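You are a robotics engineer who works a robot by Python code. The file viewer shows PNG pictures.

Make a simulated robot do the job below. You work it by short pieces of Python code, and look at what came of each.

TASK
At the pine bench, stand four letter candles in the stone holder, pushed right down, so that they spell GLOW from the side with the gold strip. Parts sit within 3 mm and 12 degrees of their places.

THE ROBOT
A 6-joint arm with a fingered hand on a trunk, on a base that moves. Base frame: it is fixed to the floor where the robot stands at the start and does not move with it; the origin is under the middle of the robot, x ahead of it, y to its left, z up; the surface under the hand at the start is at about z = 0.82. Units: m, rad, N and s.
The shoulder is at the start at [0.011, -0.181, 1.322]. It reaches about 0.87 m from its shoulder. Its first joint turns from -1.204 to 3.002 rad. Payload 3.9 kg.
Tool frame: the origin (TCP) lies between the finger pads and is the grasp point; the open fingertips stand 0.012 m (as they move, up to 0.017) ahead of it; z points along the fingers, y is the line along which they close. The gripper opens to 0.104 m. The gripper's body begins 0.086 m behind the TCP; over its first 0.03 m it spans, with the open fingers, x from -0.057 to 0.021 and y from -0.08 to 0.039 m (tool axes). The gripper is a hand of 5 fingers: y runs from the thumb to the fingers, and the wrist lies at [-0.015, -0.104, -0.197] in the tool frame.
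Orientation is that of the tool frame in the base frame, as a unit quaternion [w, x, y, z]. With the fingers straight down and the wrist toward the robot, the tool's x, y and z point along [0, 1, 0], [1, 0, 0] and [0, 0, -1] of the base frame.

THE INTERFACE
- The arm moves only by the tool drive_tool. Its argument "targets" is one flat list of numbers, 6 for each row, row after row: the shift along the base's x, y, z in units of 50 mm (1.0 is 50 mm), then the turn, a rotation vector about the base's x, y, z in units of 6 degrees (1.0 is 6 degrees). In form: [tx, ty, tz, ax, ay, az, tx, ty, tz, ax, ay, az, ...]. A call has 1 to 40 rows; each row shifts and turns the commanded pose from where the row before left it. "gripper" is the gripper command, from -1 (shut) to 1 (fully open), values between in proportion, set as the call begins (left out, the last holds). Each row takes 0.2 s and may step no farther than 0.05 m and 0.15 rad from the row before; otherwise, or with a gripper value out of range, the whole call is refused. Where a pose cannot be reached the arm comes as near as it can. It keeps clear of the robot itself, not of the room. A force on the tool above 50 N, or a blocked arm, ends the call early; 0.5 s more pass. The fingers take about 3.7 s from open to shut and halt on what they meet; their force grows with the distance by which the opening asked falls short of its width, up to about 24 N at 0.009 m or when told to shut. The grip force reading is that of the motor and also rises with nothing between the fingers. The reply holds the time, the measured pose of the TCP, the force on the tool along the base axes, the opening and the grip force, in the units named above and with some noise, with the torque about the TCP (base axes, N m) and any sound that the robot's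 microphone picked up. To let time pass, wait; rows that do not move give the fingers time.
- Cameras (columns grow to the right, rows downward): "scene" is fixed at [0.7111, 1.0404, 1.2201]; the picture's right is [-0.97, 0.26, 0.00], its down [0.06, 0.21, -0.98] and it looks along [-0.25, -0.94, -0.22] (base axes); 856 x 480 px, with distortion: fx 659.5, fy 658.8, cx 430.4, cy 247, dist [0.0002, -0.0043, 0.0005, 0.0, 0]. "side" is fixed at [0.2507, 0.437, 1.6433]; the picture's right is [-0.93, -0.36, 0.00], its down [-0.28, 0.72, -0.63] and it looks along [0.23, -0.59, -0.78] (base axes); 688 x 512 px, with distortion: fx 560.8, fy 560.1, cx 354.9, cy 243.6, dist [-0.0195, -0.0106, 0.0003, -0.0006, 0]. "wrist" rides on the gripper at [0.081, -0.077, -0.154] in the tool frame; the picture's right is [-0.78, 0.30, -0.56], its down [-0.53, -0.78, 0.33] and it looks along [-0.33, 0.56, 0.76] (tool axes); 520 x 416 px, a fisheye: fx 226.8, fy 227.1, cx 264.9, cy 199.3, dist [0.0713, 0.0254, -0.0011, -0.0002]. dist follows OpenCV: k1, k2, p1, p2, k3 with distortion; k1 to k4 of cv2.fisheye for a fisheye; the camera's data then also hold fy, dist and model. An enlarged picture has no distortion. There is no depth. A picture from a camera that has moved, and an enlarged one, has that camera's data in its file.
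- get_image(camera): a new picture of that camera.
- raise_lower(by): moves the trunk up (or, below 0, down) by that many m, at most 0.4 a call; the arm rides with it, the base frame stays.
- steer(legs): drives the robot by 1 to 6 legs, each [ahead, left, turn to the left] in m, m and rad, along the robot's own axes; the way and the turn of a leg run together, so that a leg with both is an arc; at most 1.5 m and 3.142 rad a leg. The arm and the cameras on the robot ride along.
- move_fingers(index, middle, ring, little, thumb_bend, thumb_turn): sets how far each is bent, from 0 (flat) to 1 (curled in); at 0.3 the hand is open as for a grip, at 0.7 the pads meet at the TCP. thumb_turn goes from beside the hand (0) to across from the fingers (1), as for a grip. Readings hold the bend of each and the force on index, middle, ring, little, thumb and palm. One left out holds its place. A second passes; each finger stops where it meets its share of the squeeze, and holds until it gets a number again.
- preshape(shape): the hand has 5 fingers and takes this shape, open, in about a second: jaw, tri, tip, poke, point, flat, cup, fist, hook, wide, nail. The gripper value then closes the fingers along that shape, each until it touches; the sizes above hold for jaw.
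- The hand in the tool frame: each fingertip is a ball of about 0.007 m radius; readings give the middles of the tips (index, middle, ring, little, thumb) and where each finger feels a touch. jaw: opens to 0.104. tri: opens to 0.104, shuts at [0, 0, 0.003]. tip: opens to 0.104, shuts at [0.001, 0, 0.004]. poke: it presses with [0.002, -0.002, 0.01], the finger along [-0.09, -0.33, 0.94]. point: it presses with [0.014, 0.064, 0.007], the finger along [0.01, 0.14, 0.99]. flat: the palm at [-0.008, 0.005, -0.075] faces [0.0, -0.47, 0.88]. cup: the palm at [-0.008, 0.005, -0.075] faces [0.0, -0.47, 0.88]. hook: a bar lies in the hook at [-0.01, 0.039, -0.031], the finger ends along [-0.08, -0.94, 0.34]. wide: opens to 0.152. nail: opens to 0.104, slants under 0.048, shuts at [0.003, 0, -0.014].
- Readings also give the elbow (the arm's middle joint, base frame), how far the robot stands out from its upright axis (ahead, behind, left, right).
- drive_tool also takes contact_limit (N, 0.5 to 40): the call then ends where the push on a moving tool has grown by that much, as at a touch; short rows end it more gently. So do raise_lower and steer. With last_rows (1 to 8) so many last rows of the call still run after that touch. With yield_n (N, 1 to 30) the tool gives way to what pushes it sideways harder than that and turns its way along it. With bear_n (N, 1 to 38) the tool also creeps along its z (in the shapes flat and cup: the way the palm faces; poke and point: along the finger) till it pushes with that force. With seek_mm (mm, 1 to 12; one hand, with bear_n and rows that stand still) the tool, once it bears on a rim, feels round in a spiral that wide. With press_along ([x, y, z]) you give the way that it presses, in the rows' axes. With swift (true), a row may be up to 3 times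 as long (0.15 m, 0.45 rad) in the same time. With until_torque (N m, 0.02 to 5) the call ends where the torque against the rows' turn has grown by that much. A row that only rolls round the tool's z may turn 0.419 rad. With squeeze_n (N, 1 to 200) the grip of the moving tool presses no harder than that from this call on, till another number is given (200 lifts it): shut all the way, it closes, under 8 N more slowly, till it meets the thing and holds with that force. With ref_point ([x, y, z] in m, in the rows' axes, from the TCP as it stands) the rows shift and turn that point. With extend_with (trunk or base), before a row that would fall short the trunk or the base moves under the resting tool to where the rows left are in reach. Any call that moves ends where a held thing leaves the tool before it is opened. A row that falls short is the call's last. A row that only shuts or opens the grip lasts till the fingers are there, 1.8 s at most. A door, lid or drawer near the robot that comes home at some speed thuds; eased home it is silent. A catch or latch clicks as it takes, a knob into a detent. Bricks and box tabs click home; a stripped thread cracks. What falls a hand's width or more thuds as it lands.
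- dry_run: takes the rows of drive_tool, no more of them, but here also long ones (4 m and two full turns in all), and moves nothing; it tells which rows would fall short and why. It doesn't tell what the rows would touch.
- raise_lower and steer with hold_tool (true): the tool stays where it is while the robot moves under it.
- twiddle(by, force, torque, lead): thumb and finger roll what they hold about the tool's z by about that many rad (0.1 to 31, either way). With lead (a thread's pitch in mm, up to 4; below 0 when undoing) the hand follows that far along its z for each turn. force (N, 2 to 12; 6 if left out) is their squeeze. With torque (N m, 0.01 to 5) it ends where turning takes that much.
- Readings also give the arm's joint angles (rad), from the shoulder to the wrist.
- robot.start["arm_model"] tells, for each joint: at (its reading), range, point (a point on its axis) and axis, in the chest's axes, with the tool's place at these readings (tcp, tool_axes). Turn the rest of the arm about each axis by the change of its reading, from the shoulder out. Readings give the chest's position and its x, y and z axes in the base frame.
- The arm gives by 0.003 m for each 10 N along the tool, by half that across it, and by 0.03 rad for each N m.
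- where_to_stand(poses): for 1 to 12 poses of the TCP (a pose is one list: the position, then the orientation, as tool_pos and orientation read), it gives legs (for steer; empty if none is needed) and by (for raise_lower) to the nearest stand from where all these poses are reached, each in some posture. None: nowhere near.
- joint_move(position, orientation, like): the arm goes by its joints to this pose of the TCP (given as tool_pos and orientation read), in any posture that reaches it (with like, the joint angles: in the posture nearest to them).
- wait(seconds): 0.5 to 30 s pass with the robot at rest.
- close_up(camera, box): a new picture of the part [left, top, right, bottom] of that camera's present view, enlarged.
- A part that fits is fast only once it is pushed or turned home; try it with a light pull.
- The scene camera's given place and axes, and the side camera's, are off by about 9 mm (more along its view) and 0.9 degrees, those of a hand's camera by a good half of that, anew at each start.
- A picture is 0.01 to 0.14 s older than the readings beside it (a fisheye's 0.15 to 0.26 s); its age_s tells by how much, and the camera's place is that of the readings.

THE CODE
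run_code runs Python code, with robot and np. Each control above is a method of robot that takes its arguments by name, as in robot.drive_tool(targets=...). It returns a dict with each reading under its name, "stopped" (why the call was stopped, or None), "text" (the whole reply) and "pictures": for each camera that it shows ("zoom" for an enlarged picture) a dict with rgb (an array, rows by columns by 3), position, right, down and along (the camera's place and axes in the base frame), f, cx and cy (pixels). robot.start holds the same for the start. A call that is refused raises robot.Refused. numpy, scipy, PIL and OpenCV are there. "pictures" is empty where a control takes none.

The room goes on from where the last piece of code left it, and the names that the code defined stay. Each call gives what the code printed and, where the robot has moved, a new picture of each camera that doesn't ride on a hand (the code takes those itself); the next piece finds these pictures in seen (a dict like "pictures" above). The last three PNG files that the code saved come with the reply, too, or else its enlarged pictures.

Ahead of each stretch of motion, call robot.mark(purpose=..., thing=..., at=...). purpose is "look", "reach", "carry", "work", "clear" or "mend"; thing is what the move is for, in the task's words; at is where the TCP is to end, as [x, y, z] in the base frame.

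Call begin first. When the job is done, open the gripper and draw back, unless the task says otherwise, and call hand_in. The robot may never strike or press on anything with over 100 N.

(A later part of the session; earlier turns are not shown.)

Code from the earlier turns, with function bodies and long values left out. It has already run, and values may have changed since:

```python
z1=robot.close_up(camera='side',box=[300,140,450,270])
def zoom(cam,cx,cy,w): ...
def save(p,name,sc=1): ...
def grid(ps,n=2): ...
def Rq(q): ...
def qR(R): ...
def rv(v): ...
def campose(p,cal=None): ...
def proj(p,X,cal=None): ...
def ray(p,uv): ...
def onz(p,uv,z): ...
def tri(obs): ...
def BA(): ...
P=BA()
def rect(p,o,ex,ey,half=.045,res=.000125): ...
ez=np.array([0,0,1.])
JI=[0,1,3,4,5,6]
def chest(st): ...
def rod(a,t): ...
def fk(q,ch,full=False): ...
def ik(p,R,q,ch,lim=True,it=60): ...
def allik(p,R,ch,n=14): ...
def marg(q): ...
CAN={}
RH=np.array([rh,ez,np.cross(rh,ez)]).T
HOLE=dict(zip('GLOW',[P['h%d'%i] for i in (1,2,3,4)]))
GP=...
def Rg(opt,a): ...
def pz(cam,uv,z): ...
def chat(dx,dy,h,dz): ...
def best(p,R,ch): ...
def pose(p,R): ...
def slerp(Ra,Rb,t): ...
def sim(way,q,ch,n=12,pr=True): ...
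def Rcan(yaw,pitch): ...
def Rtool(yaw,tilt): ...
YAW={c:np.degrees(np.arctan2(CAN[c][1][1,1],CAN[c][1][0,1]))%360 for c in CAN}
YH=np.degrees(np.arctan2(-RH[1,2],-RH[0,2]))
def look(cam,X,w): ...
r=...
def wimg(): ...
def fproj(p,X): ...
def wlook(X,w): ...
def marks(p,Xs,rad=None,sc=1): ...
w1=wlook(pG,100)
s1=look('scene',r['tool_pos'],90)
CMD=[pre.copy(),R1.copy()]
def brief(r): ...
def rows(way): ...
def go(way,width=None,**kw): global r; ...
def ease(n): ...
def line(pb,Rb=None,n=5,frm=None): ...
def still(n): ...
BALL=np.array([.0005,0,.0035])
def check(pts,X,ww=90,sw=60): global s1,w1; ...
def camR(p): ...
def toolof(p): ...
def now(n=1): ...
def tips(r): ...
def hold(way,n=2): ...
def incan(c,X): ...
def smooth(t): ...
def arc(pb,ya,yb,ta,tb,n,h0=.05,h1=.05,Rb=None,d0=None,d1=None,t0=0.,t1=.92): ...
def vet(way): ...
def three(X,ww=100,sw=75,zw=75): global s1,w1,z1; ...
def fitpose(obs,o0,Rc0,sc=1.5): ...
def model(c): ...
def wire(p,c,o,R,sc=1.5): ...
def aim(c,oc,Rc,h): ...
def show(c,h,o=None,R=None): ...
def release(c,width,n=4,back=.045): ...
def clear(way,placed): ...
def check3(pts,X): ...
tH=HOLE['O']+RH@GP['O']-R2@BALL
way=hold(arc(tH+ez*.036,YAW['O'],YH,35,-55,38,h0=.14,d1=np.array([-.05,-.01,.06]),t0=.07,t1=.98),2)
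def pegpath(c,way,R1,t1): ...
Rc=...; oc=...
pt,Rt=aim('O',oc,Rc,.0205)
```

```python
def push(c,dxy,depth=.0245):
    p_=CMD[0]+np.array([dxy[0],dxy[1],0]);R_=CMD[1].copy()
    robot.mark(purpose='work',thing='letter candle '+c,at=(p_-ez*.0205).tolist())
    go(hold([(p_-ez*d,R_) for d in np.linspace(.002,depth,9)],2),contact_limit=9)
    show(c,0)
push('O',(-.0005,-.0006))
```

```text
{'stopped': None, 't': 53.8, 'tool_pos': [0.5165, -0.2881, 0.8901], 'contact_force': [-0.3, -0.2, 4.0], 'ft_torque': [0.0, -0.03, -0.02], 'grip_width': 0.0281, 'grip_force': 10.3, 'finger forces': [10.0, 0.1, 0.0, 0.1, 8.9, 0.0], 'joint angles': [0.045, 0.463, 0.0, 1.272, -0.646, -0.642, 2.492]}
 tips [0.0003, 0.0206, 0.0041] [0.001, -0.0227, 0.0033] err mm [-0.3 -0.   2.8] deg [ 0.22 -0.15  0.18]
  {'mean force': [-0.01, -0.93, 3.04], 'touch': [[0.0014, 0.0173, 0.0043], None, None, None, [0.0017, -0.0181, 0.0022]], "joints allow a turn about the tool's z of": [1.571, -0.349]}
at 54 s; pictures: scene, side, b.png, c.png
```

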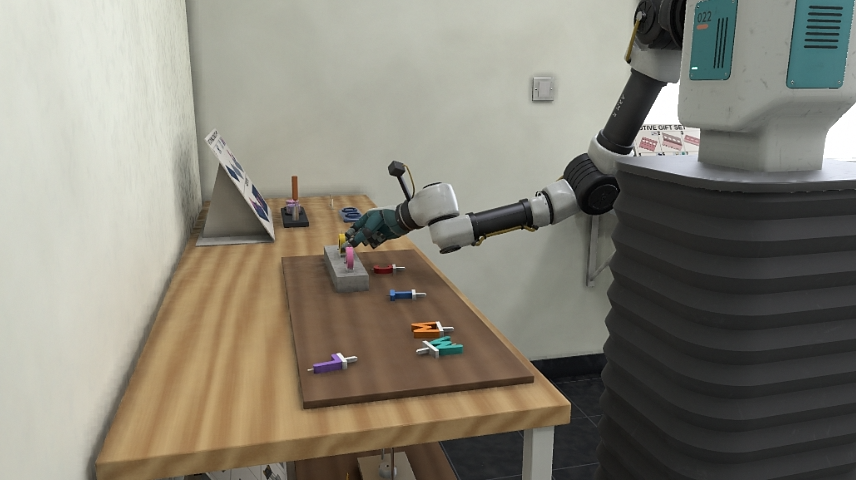

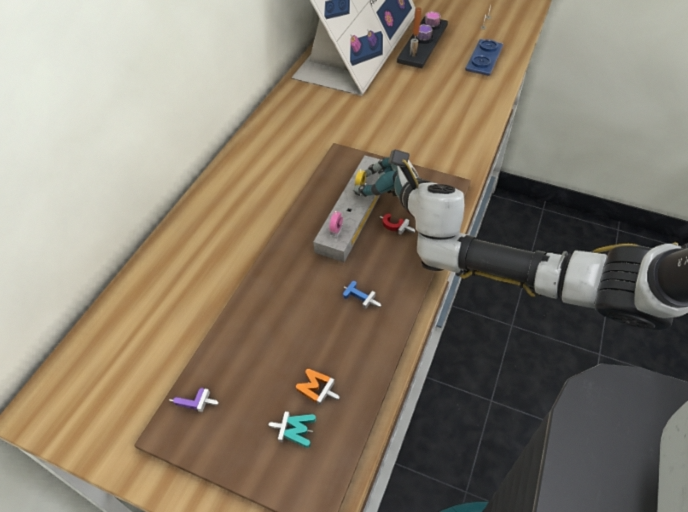

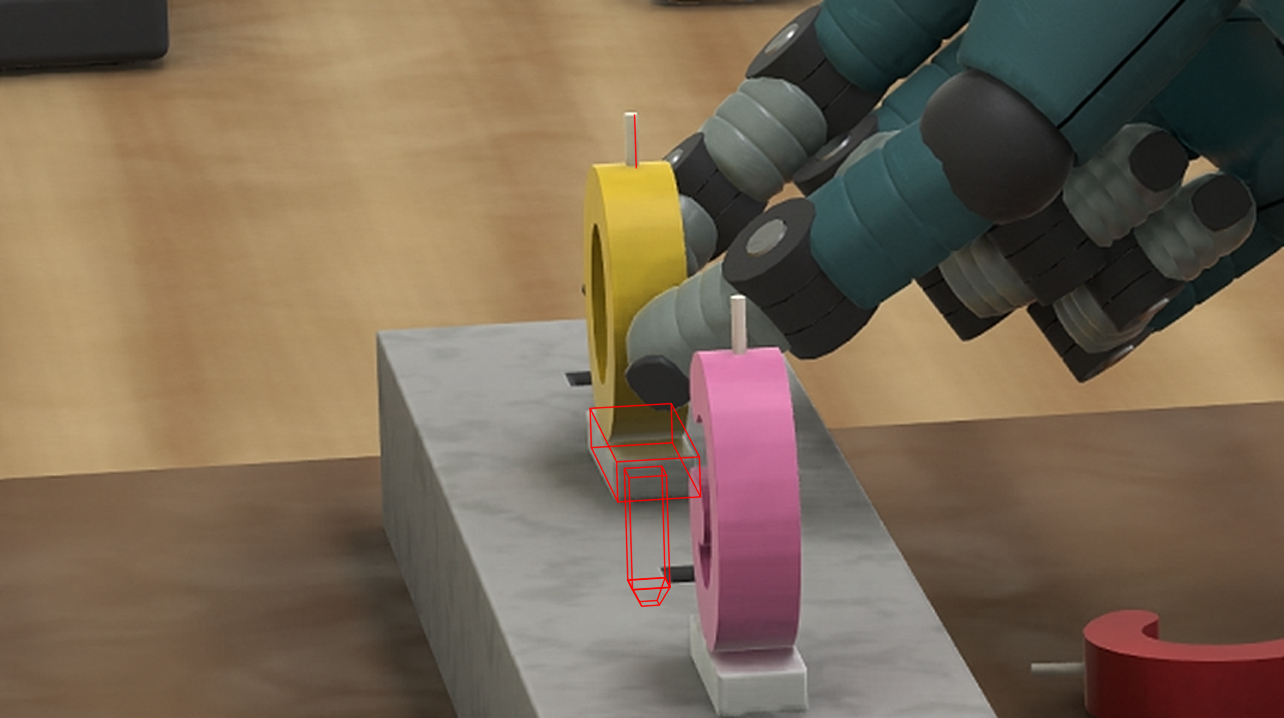

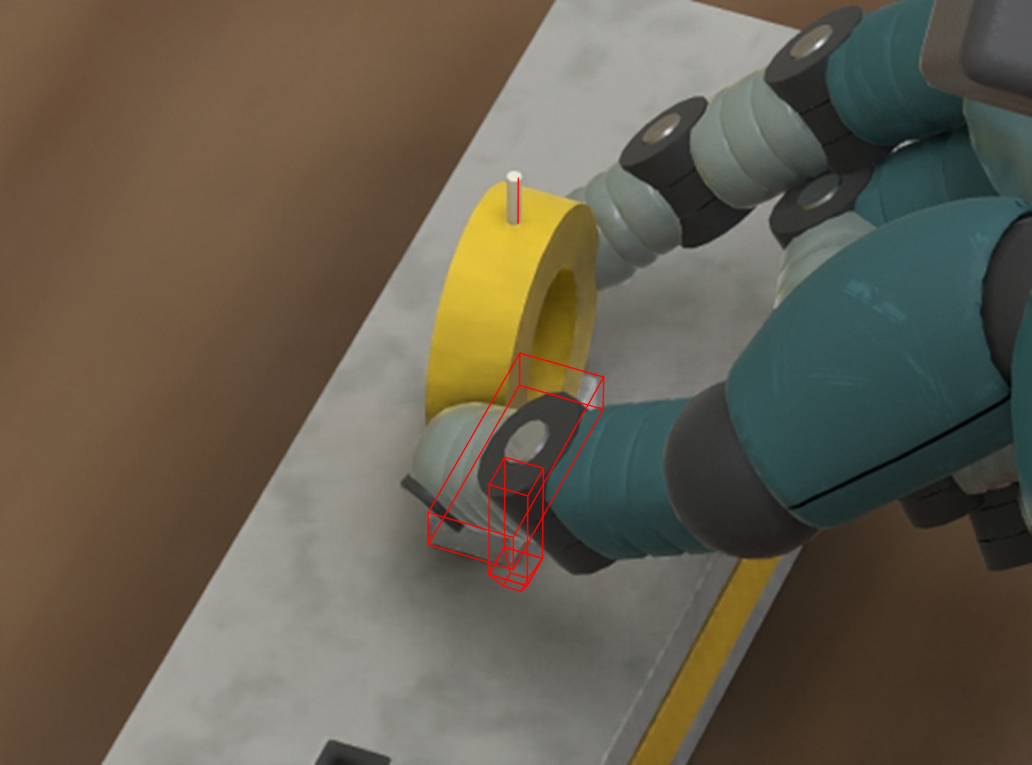

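```python
release('O',.048)
GP['W']=np.array([0,.017,.0017]);o,Rc=CAN['W'];pW=o+Rc@GP['W']
for a in (35,30):
    R1=Rtool(YAW['W'],a);tW=pW-R1@BALL
    way=arc(tW+ez*.022,YH,YAW['W'],-55,a,38,h1=.10,d0=np.array([-.09,.03,.07]),t1=.96);vet(way);clear(way,'GO')
    q=np.array(r['joint angles']);qs=[]
    for p,R in way: q,e=ik(p,R,q,chest(r));qs.append(np.r_[q[JI],e])
    print(np.round(np.array(qs)[1::4],2))
    Rp=Rtool(YH,a-90);print(robot.where_to_stand(poses=[pose(tW,R1),pose(tW+ez*.06,R1),pose(HOLE['W']+RH@GP['W']-ez*.004,Rp),pose(HOLE['W']+ez*.06,Rp)])['text'])
GP['L']=np.array([-.010,.028,.0017]);o,Rc=CAN['L'];pL=o+Rc@GP['L']
for a in (24,28):
 for dx in (0,.04):
  for h in (.3,.45,.6,.75):
   for dy in (.45,.55,.62):
    ch=chat(dx,dy,h,0);R1=Rtool(YAW['L'],a)
    q,e=ik(pL-R1@BALL,R1,np.array([.5,0,0,.9,-.8,-1.5,1]),ch);q2,e2=ik(pL-R1@BALL+ez*.04,R1,q,ch)
    if e<5e-4 and e2<5e-4: print(a,dx,h,dy,np.round(q[JI],2),round(marg(q),2),round(marg(q2),2))
```

```text
{'stopped': None, 't': 56.1, 'tool_pos': [0.4793, -0.2873, 0.9171], 'contact_force': [-0.4, 0.1, -0.1], 'ft_torque': [0.0, 0.01, 0.01], 'grip_width': 0.0479, 'grip_force': 0.1, 'finger forces': [0.1, 0.0, 0.1, 0.0, 0.0, 0.0], 'joint angles': [-0.112, 0.546, 0.0, 1.51, -0.539, -0.759, 2.48]}
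 tips [0.0006, 0.0309, 0.0036] [-0.0001, -0.0319, 0.0027] err mm [-0.5 -1.   0.7] deg [ 0.32 -0.15  0.24]
  {"joints allow a turn about the tool's z of": [1.222, -0.524]}
max step 0.022294232649577386 0.12681911723769757 would fall short: row 25, 26, 27, 28, 29, 30, 31, 32 (row 25: the arm would meet the robot's body; short by 0.004 m and 0.017 rad; another posture of the arm reaches the last pose; with extend_with the robot looks for a place from which the rows are in reach)
fingertips at the last pose, as now bent (base frame): [[0.444, 0.21, 0.864], [0.429, 0.172, 0.911], [0.439, 0.17, 0.926], [0.445, 0.17, 0.939], [0.457, 0.148, 0.864]]
clear of candles 0.031 lowest body 0.883
[[-0.17  0.61  1.56 -0.41 -0.72  2.37  0.  ]
 [-0.31  0.82  1.73 -0.07 -0.64  2.09  0.  ]
 [-0.43  1.04  1.87  0.29 -0.59  1.72  0.  ]
 [-0.32  1.01  2.02  0.65 -0.79  1.05  0.  ]
 [-0.05  0.63  2.11  0.67 -1.26  0.34  0.  ]
 [ 0.1   0.17  2.11  0.44 -1.58 -0.34  0.  ]
 [ 0.12 -0.15  2.06  0.27 -1.63 -0.96  0.  ]
 [ 0.09 -0.26  1.99  0.31 -1.59 -1.45  0.  ]
 [ 0.08 -0.21  1.92  0.51 -1.56 -1.79  0.  ]
 [ 0.08 -0.17  1.85  0.59 -1.52 -1.91  0.  ]]
legs: []
by: -0.1
max step 0.02229701868373618 0.1256146611629584 would fall short: row 28, 29, 30, 31, 33, 34, 35, 36, 37, 38 (row 28: the arm would meet the robot's body; short by 0.012 m and 0.087 rad; another posture of the arm reaches the last pose; with extend_with the robot looks for a place from which the rows are in reach)
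fingertips at the last pose, as now bent (base frame): [[0.444, 0.209, 0.863], [0.433, 0.172, 0.913], [0.444, 0.171, 0.927], [0.451, 0.171, 0.939], [0.457, 0.148, 0.864]]
clear of candles 0.031 lowest body 0.884
[[-0.17  0.61  1.56 -0.41 -0.71  2.37  0.  ]
 [-0.32  0.82  1.72 -0.08 -0.63  2.11  0.  ]
 [-0.44  1.05  1.87  0.27 -0.56  1.75  0.  ]
 [-0.34  1.04  2.01  0.67 -0.73  1.07  0.  ]
 [-0.06  0.67  2.1   0.73 -1.22  0.36  0.  ]
 [ 0.1   0.22  2.1   0.52 -1.58 -0.29  0.  ]
 [ 0.15 -0.11  2.03  0.34 -1.67 -0.9   0.  ]
 [ 0.14 -0.23  1.96  0.34 -1.65 -1.38  0.  ]
 [ 0.13 -0.21  1.88  0.49 -1.63 -1.73  0.  ]
 [ 0.13 -0.18  1.81  0.56 -1.6  -1.85  0.  ]]
legs: []
by: -0.1
24 0 0.6 0.45 [ 0.69  0.43  0.54 -0.29 -1.71  1.52] 0.3 0.14
24 0 0.6 0.55 [ 0.66  0.58  0.45 -0.21 -1.56  1.43] 0.42 0.26
24 0 0.75 0.45 [ 0.42  0.61  0.82 -0.03 -1.83  1.58] 0.17 0.04
24 0 0.75 0.55 [ 0.32  0.76  0.76  0.12 -1.69  1.51] 0.32 0.18
24 0 0.75 0.62 [ 0.36  0.83  0.53  0.13 -1.5   1.41] 0.49 0.33
24 0.04 0.3 0.45 [ 0.87  0.13  0.34 -0.56 -1.62  1.53] 0.3 0.22
24 0.04 0.3 0.55 [ 0.86  0.28  0.3  -0.51 -1.5   1.43] 0.26 0.32
24 0.04 0.45 0.45 [ 0.65  0.28  0.7  -0.41 -1.78  1.49] 0.23 0.1
24 0.04 0.45 0.55 [ 0.59  0.45  0.68 -0.3  -1.68  1.4 ] 0.33 0.19
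24 0.04 0.45 0.62 [ 0.63  0.55  0.53 -0.26 -1.53  1.34] 0.48 0.31
24 0.04 0.6 0.55 [ 0.35  0.63  0.92 -0.04 -1.78  1.48] 0.23 0.1
24 0.04 0.6 0.62 [ 0.32  0.73  0.8   0.04 -1.65  1.42] 0.36 0.22
24 0.04 0.75 0.55 [ 0.02  0.84  1.13  0.33 -1.82  1.67] 0.19 0.1
24 0.04 0.75 0.62 [-0.06  0.94  1.02  0.44 -1.66  1.62] 0.34 0.28
28 0 0.75 0.45 [ 0.53  0.59  0.65 -0.09 -1.8   1.52] 0.21 0.05
28 0 0.75 0.55 [ 0.47  0.73  0.54  0.   -1.64  1.43] 0.37 0.19
28 0.04 0.45 0.45 [ 0.74  0.27  0.52 -0.43 -1.75  1.47] 0.26 0.11
28 0.04 0.45 0.55 [ 0.7   0.43  0.48 -0.36 -1.63  1.38] 0.37 0.21
28 0.04 0.6 0.55 [ 0.44  0.6   0.78 -0.1  -1.77  1.42] 0.24 0.1
28 0.04 0.6 0.62 [ 0.45  0.7   0.62 -0.06 -1.62  1.35] 0.39 0.23
28 0.04 0.75 0.55 [ 0.12  0.8   1.    0.25 -1.83  1.57] 0.17 0.07
28 0.04 0.75 0.62 [ 0.07  0.89  0.87  0.33 -1.68  1.5 ] 0.33 0.22
at 56 s; pictures: scene, side
```

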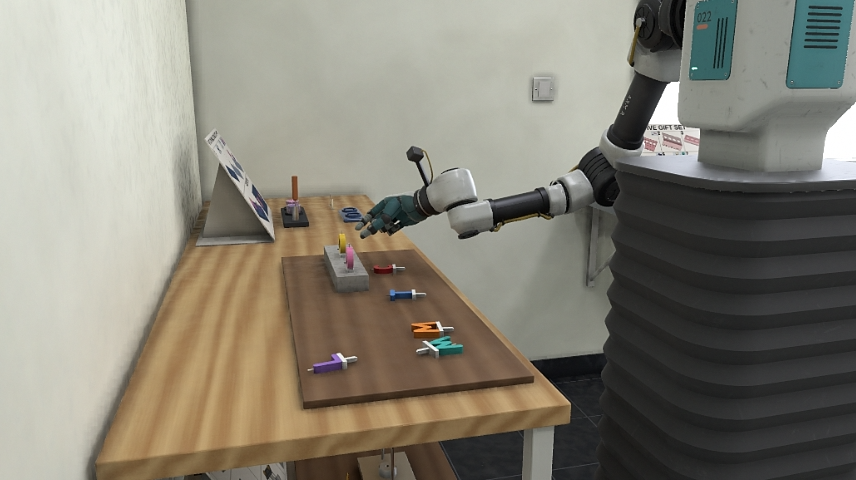

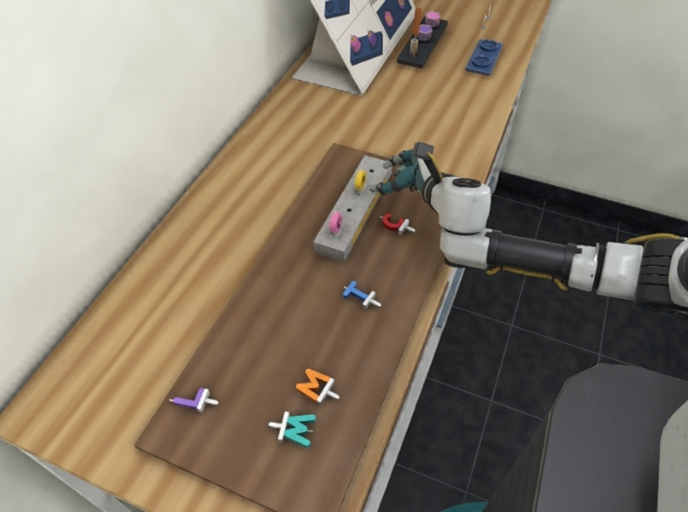

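```python
aL=26;b0=np.array([.0005,.237,0]);b1=np.array([.035,.54,0]);th=.57
R1=Rtool(YAW['L'],aL);tL=pL-R1@BALL
eq=lambda p: b0+rv([0,0,-th])@(p-b1)
yq=YAW['L']-np.degrees(th)
pa=eq(tL+ez*.085)
way=arc(pa,YH,yq,-55,14,14,d0=np.array([-.04,0,.02]),d1=np.array([.04,.015,.01]),t1=1.)
full=way+line(eq(tL+ez*.02),Rtool(yq,aL),6,frm=way[-1]);full+=line(eq(tL-ez*.003),n=3,frm=full[-1]);vet(full);clear(way,'GO')
q=np.array(r['joint angles']);qs=[]
for p,R in full: q,e=ik(p,R,q,chest(r));qs.append(np.r_[q[JI],e])
print(np.round(np.array(qs)[::2],2))
for d in ([.015,0,0],[-.015,0,0],[0,.015,0],[0,-.015,0]):
    vet(full+[(full[-1][0]+np.array(d),full[-1][1])])
show('O',0)
```

```text
max step 0.019456529542446283 0.11308605198250248 every row is in reach
fingertips at the last pose, as now bent (base frame): [[0.297, -0.389, 0.839], [0.324, -0.364, 0.889], [0.315, -0.356, 0.903], [0.308, -0.352, 0.914], [0.322, -0.331, 0.84]]
clear of candles 0.033 lowest body 0.892
[[-0.1   0.55  1.53 -0.48 -0.83  2.4   0.  ]
 [-0.1   0.58  1.64 -0.33 -1.05  2.23  0.  ]
 [-0.08  0.64  1.71 -0.17 -1.3   2.09  0.  ]
 [-0.05  0.71  1.73 -0.02 -1.54  1.98  0.  ]
 [ 0.01  0.76  1.68  0.1  -1.73  1.88  0.  ]
 [ 0.09  0.77  1.57  0.14 -1.87  1.76  0.  ]
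 [ 0.18  0.75  1.44  0.13 -1.96  1.65  0.  ]
 [ 0.24  0.72  1.33  0.07 -1.97  1.58  0.  ]
 [ 0.32  0.65  1.15 -0.02 -1.92  1.49  0.  ]
 [ 0.42  0.59  0.94 -0.11 -1.85  1.43  0.  ]
 [ 0.46  0.56  0.83 -0.15 -1.8   1.42  0.  ]
 [ 0.49  0.55  0.75 -0.17 -1.74  1.44  0.  ]]
max step 0.019456529542446283 0.11308605198250248 every row is in reach
fingertips at the last pose, as now bent (base frame): [[0.312, -0.389, 0.839], [0.339, -0.364, 0.889], [0.33, -0.356, 0.903], [0.323, -0.352, 0.914], [0.337, -0.331, 0.84]]
max step 0.019456529542446283 0.11308605198250248 every row is in reach
fingertips at the last pose, as now bent (base frame): [[0.282, -0.389, 0.839], [0.309, -0.364, 0.889], [0.3, -0.356, 0.903], [0.293, -0.352, 0.914], [0.307, -0.331, 0.84]]
max step 0.019456529542446283 0.11308605198250248 every row is in reach
fingertips at the last pose, as now bent (base frame): [[0.297, -0.374, 0.839], [0.324, -0.349, 0.889], [0.315, -0.341, 0.903], [0.308, -0.337, 0.914], [0.322, -0.316, 0.84]]
max step 0.019456529542446283 0.11308605198250248 every row is in reach
fingertips at the last pose, as now bent (base frame): [[0.297, -0.404, 0.839], [0.324, -0.379, 0.889], [0.315, -0.371, 0.903], [0.308, -0.367, 0.914], [0.322, -0.346, 0.84]]
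at 56 s; pictures: scene, side, b.png, c.png
```

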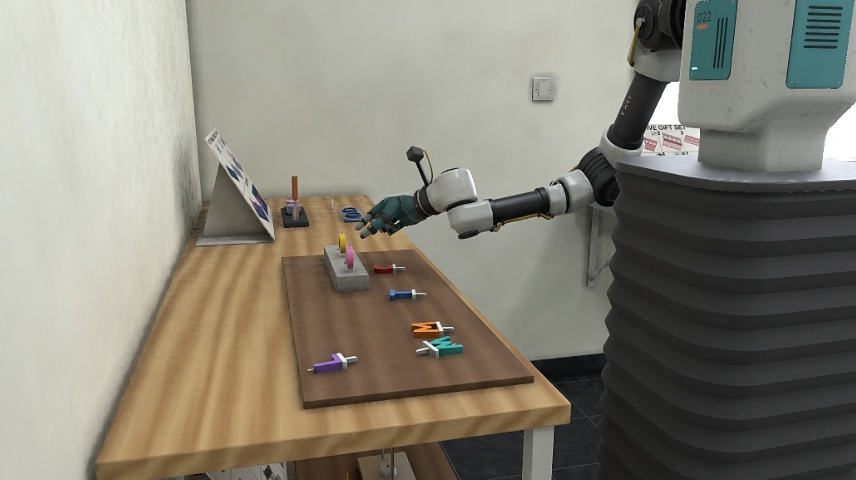

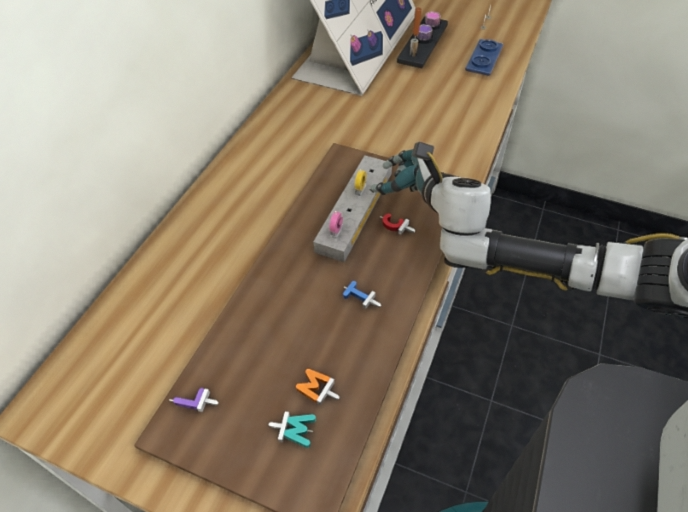

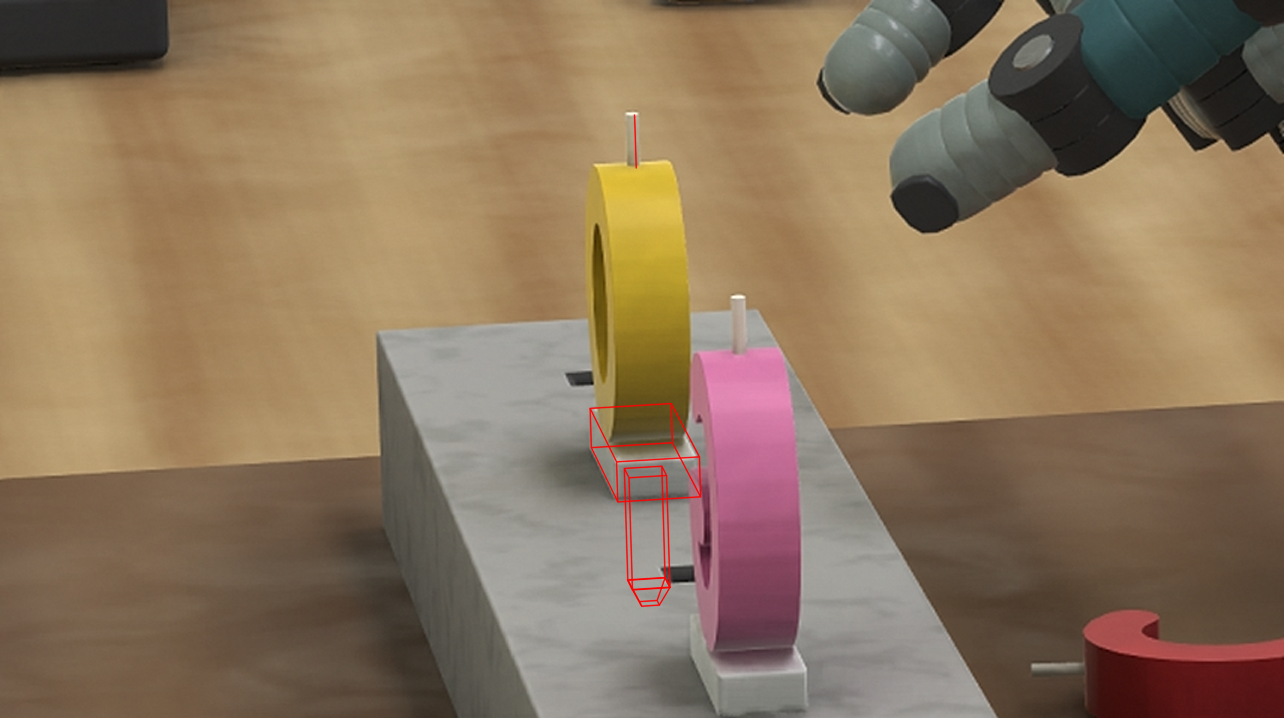

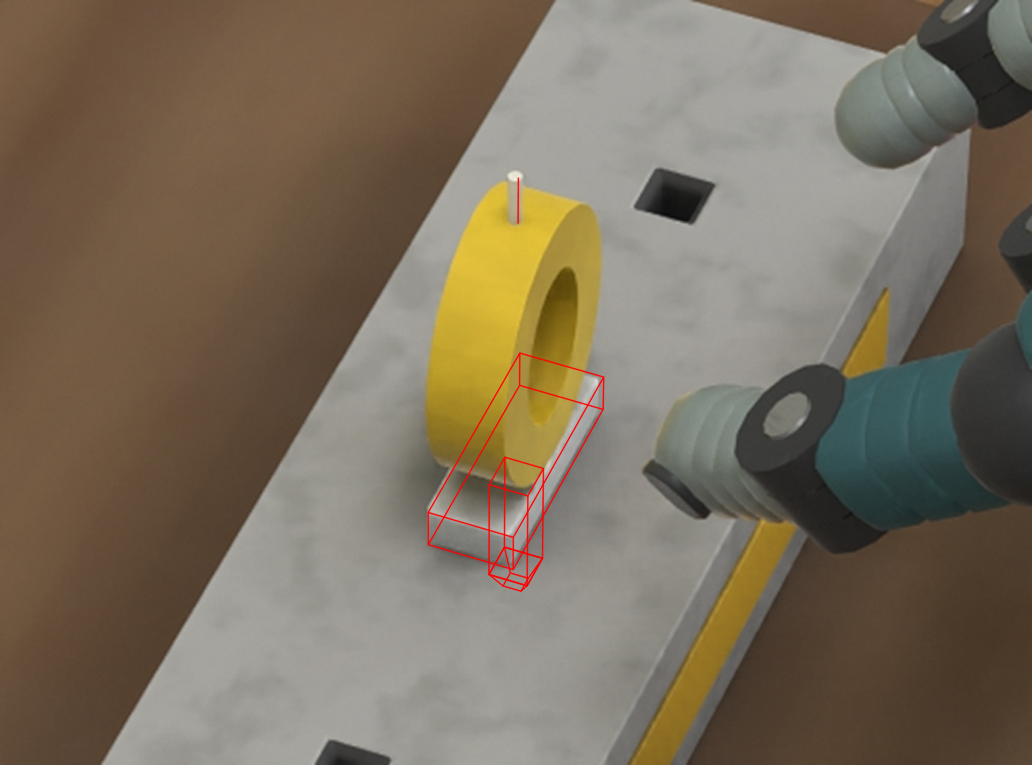

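```python
robot.mark(purpose='reach',thing='letter candle L',at=tL.tolist())
pa=eq(tL+ez*.07)
way=arc(pa,YH,yq,-55,8,13,d0=np.array([-.04,0,.012]),d1=np.array([.04,.015,.005]),t1=1.)
go(way,width=.024)
def leg(D,th,h0=0):
    v=rv([0,0,-h0-th/2])@np.array([D[0],D[1],0])/np.sinc(th/2/np.pi);return [float(v[0]),float(v[1]),float(th)]
legs=[[0,.16,0],leg((b1-b0)[:2]-[0,.16],th)];print(legs)
r=robot.steer(legs=legs);print(r['text'])
```

```text
{'stopped': None, 't': 59.2, 'tool_pos': [0.3117, -0.3623, 0.9144], 'contact_force': [0.0, 0.1, 0.2], 'ft_torque': [0.02, -0.01, 0.03], 'grip_width': 0.0241, 'grip_force': 0.0, 'finger forces': [0.0, 0.1, 0.0, 0.0, 0.1, 0.0], 'joint angles': [0.096, 0.778, 0.0, 1.496, 0.176, -1.911, 1.751]}
 tips [0.0, 0.0184, 0.004] [0.0, -0.0201, 0.0027] err mm [ 1.3 -1.4 -0.7] deg [ 0.11 -0.31  0.24]
  {"joints allow a turn about the tool's z of": [0.175, -0.698]}
[[0, 0.16, 0], [0.07431581496785084, 0.12927464609862813, 0.57]]
t: 62.6
tool_pos: [0.6171, 0.2103, 0.9163]
orientation: [0.007, 0.993, 0.091, -0.068]
contact_force: [0.9, 0.1, -0.2]
ft_torque: [-0.02, 0.02, -0.05]
grip_width: 0.0241
grip_force: 0.1
shape: tip
bend: [0.6, 0.93, 0.95, 0.96, 0.6, 1.0]
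finger forces: [0.1, 0.0, 0.0, 0.0, 0.0, 0.0]
fingertips: [[0.0, 0.0184, 0.004], [-0.0083, -0.0046, -0.047], [-0.0251, -0.0066, -0.056], [-0.0364, -0.0089, -0.0627], [0.0, -0.0201, 0.0027]]
joint angles: [0.096, 0.777, 0.0, 1.496, 0.173, -1.913, 1.751]
elbow: [0.3117, 0.2283, 1.0903]
trunk travel left (down, up): [-0.424, 0.033]
robot x, y, heading: [0.0315, 0.5401, 0.575]
stands out: [0.411, 0.312, 0.284, 0.644]
chest position: [0.0113, 0.52, 1.3205]
chest axes: [[0.8372, 0.5469, -0.0041], [-0.5469, 0.8372, 0.0035], [0.0053, -0.0007, 1.0]]
at 63 s; pictures: scene, side
```

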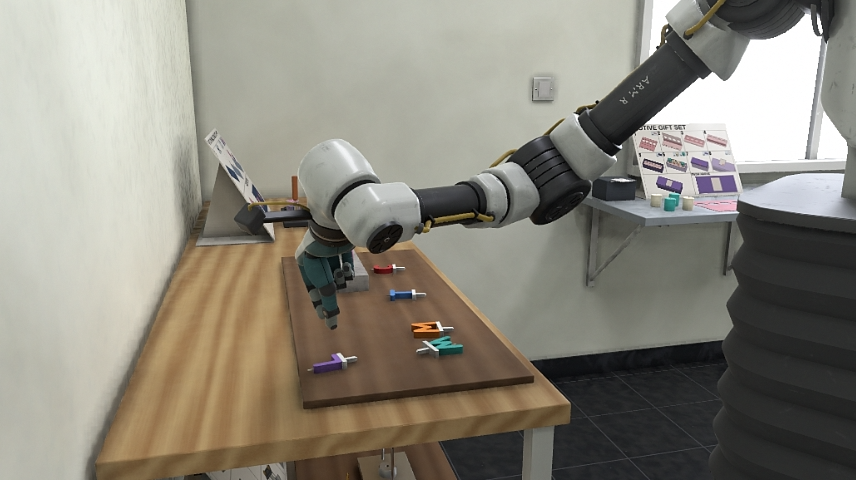

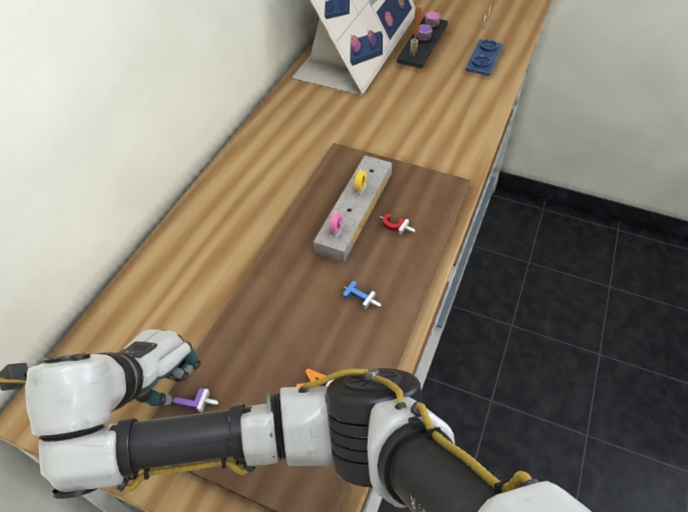

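```python
CMD=[np.array(r['tool_pos']),rv([0,0,.5758])@CMD[1]];brief(r)
way=hold(line(tL+ez*.018,R1,7),2);vet(way)
go(way)
print([incan('L',x) for x in tips(r)])
check3([P['Lw'],P['Lp']],pL+ez*.012)
```

```text
{'stopped': None, 't': 62.6, 'tool_pos': [0.6171, 0.2103, 0.9163], 'contact_force': [0.9, 0.1, -0.2], 'ft_torque': [-0.02, 0.02, -0.05], 'grip_width': 0.0241, 'grip_force': 0.1, 'finger forces': [0.1, 0.0, 0.0, 0.0, 0.0, 0.0], 'joint angles': [0.096, 0.777, 0.0, 1.496, 0.173, -1.913, 1.751]}
 tips [0.0, 0.0184, 0.004] [0.0, -0.0201, 0.0027] err mm [0. 0. 0.] deg [-0.06 -0.17  0.16]
max step 0.00954094993407535 0.055880332159962076 every row is in reach
fingertips at the last pose, as now bent (base frame): [[0.62, 0.185, 0.858], [0.63, 0.21, 0.907], [0.619, 0.211, 0.923], [0.612, 0.211, 0.933], [0.614, 0.224, 0.859]]
{'stopped': None, 't': 64.7, 'tool_pos': [0.6192, 0.2041, 0.8616], 'contact_force': [0.2, 0.3, -0.2], 'ft_torque': [-0.03, 0.0, 0.01], 'grip_width': 0.0241, 'grip_force': 0.2, 'finger forces': [0.1, 0.0, 0.0, 0.1, 0.1, 0.1], 'joint angles': [0.45, 0.583, 0.0, 0.864, -0.127, -1.819, 1.419]}
 tips [0.0, 0.0184, 0.004] [0.0, -0.0201, 0.0027] err mm [ 0.7  0.3 -1.5] deg [ 0.24 -0.11  0.21]
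  {'mean force': [-0.2, -0.2, 0.44], "joints allow a turn about the tool's z of": [0.175, -2.269]}
[array([ 8.2231, 28.1014, 17.9295]), array([-30.274 ,  28.529 ,  19.2474])]
at 65 s; pictures: scene, side, a.png, b.png, c.png
```

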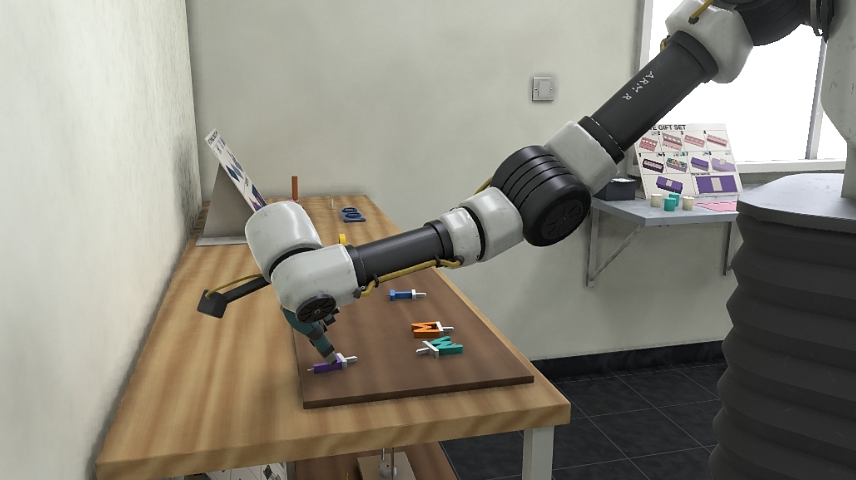

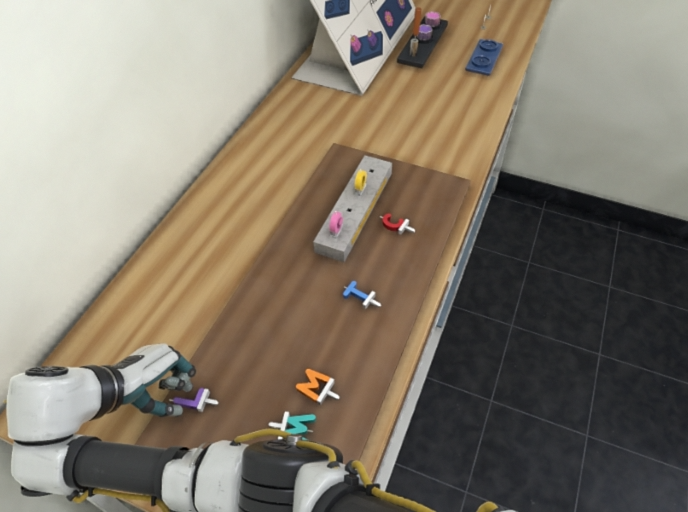

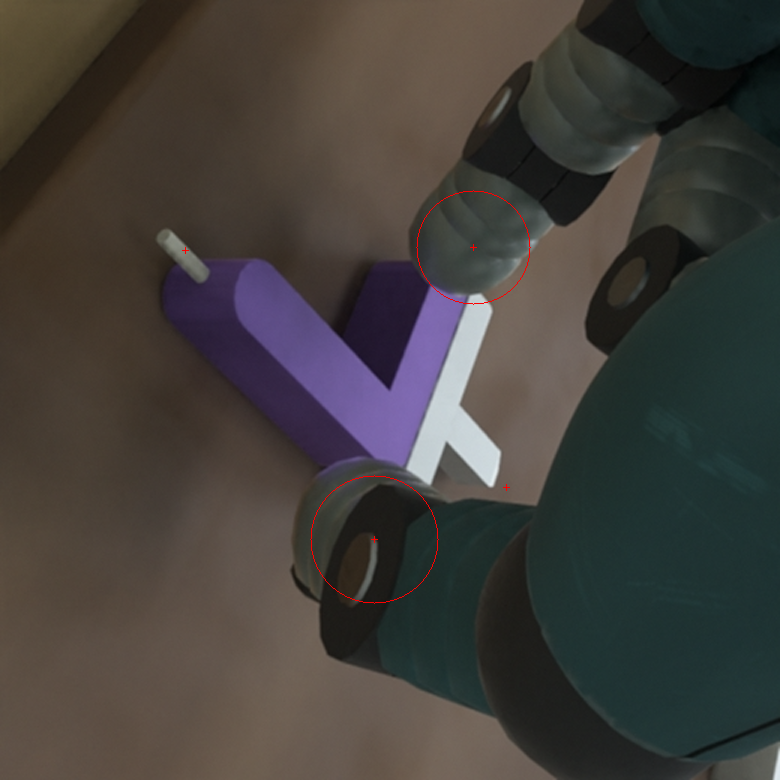

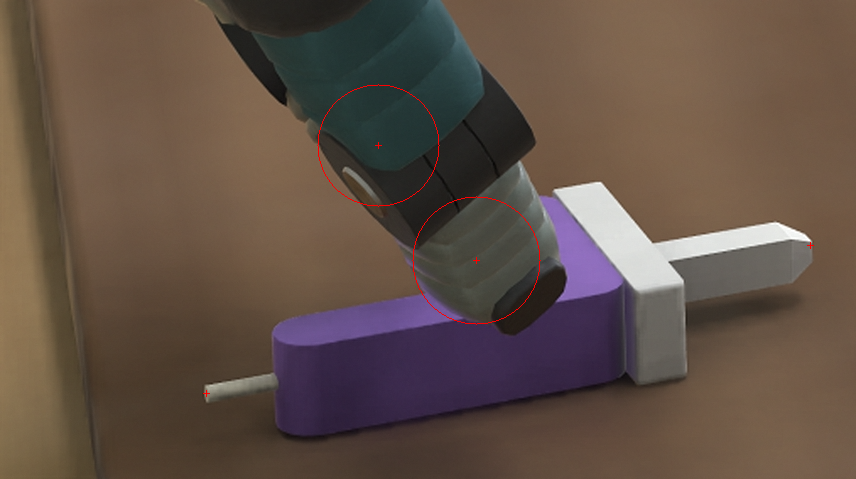

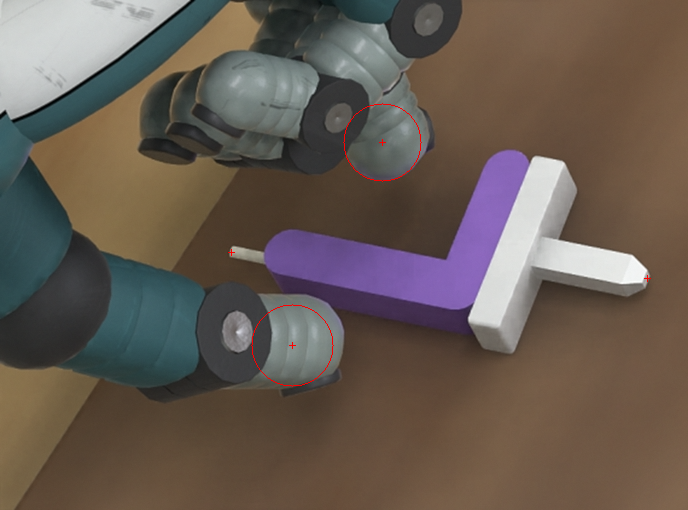

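```python
go(hold(line(CMD[0]-ez*.0168+CAN['L'][1][:,0]*.0008,n=4),2),contact_limit=3)
print([incan('L',x) for x in tips(r)])
check3([P['Lw'],P['Lp']],pL)
```

```text
{'stopped': None, 't': 66.0, 'tool_pos': [0.6203, 0.204, 0.8439], 'contact_force': [0.8, 0.3, 2.5], 'ft_torque': [-0.04, 0.0, 0.01], 'grip_width': 0.0242, 'grip_force': 0.1, 'finger forces': [2.1, 0.0, 0.1, 0.1, 0.2, 0.0], 'joint angles': [0.475, 0.564, 0.0, 0.778, -0.15, -1.754, 1.433]}
 tips [0.0, 0.0184, 0.004] [0.0, -0.0201, 0.0027] err mm [ 1.6  1.  -2.4] deg [ 0.23 -0.22  0.1 ]
  {'mean force': [0.19, -0.12, 1.62], 'touch': [[0.0036, 0.0204, 0.0122], None, None, None, None], "joints allow a turn about the tool's z of": [0.175, -2.269]}
[array([ 8.5112, 29.1394,  0.2375]), array([-29.9857,  29.6378,   1.5328])]
at 66 s; pictures: scene, side, a.png, b.png, c.png
```

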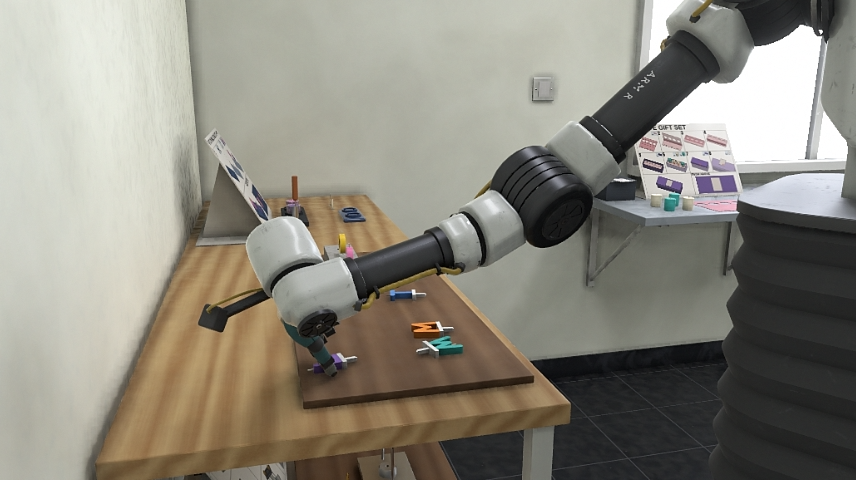

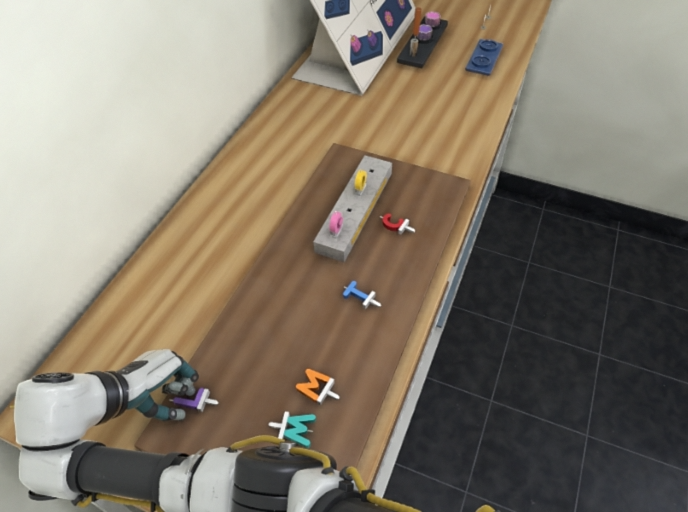

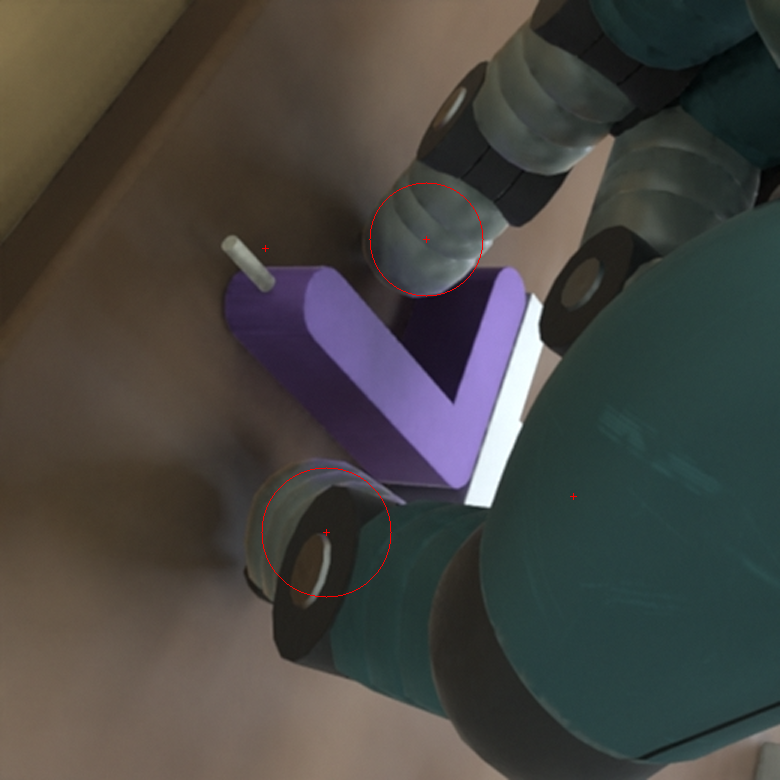

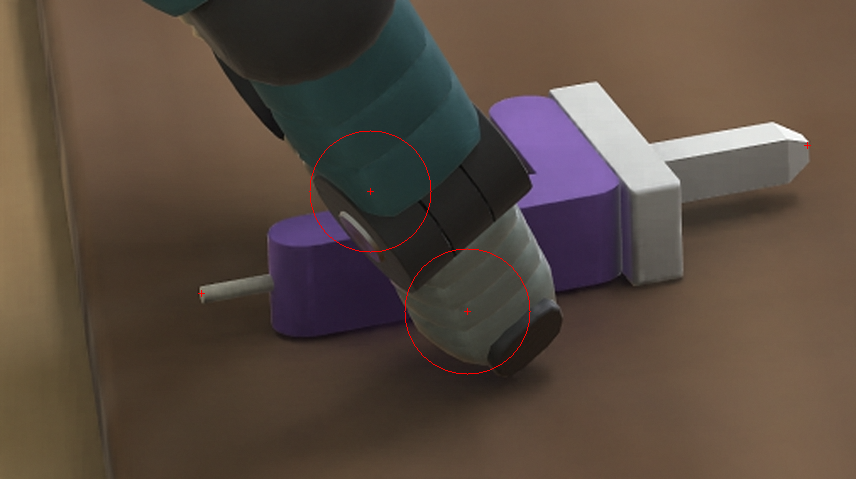

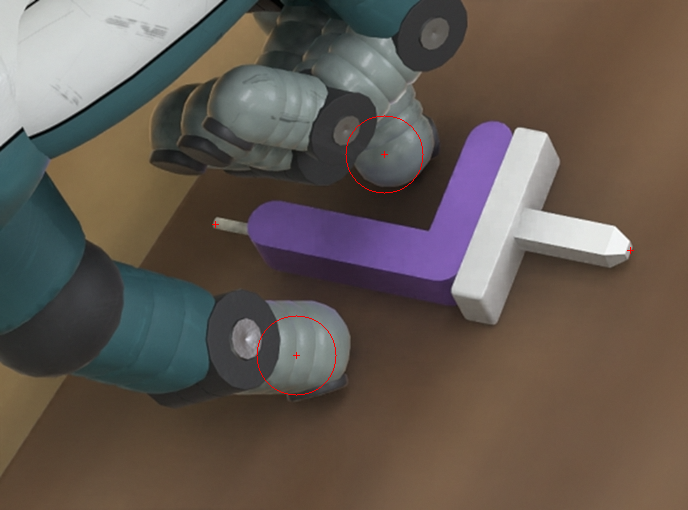

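```python
go(hold(line(CMD[0]+ez*.001,n=1),5),width=0,squeeze_n=10)
print([incan('L',x) for x in tips(r)])
check3([P['Lw'],P['Lp']],pL)
```

```text
{'stopped': None, 't': 67.7, 'tool_pos': [0.6208, 0.204, 0.8443], 'contact_force': [0.3, 0.8, 2.8], 'ft_torque': [-0.03, 0.02, 0.03], 'grip_width': 0.0042, 'grip_force': 8.9, 'finger forces': [7.1, 0.0, 0.1, 0.1, 5.3, 0.1], 'joint angles': [0.478, 0.562, 0.0, 0.775, -0.15, -1.754, 1.431]}
 tips [0.0004, 0.0086, 0.004] [-0.0002, -0.0108, 0.0035] err mm [ 2.1  1.  -3. ] deg [ 0.36 -0.21  0.18]
  {'mean force': [0.21, -0.85, 2.72], 'touch': [[0.002, 0.0058, 0.0059], None, None, None, [-0.0007, -0.0045, 0.0028]], "joints allow a turn about the tool's z of": [0.175, -2.269]}
[array([-1.2103, 29.9889,  0.4747]), array([-20.6049,  29.603 ,   1.2945])]
at 68 s; pictures: scene, side, a.png, b.png, c.png
```

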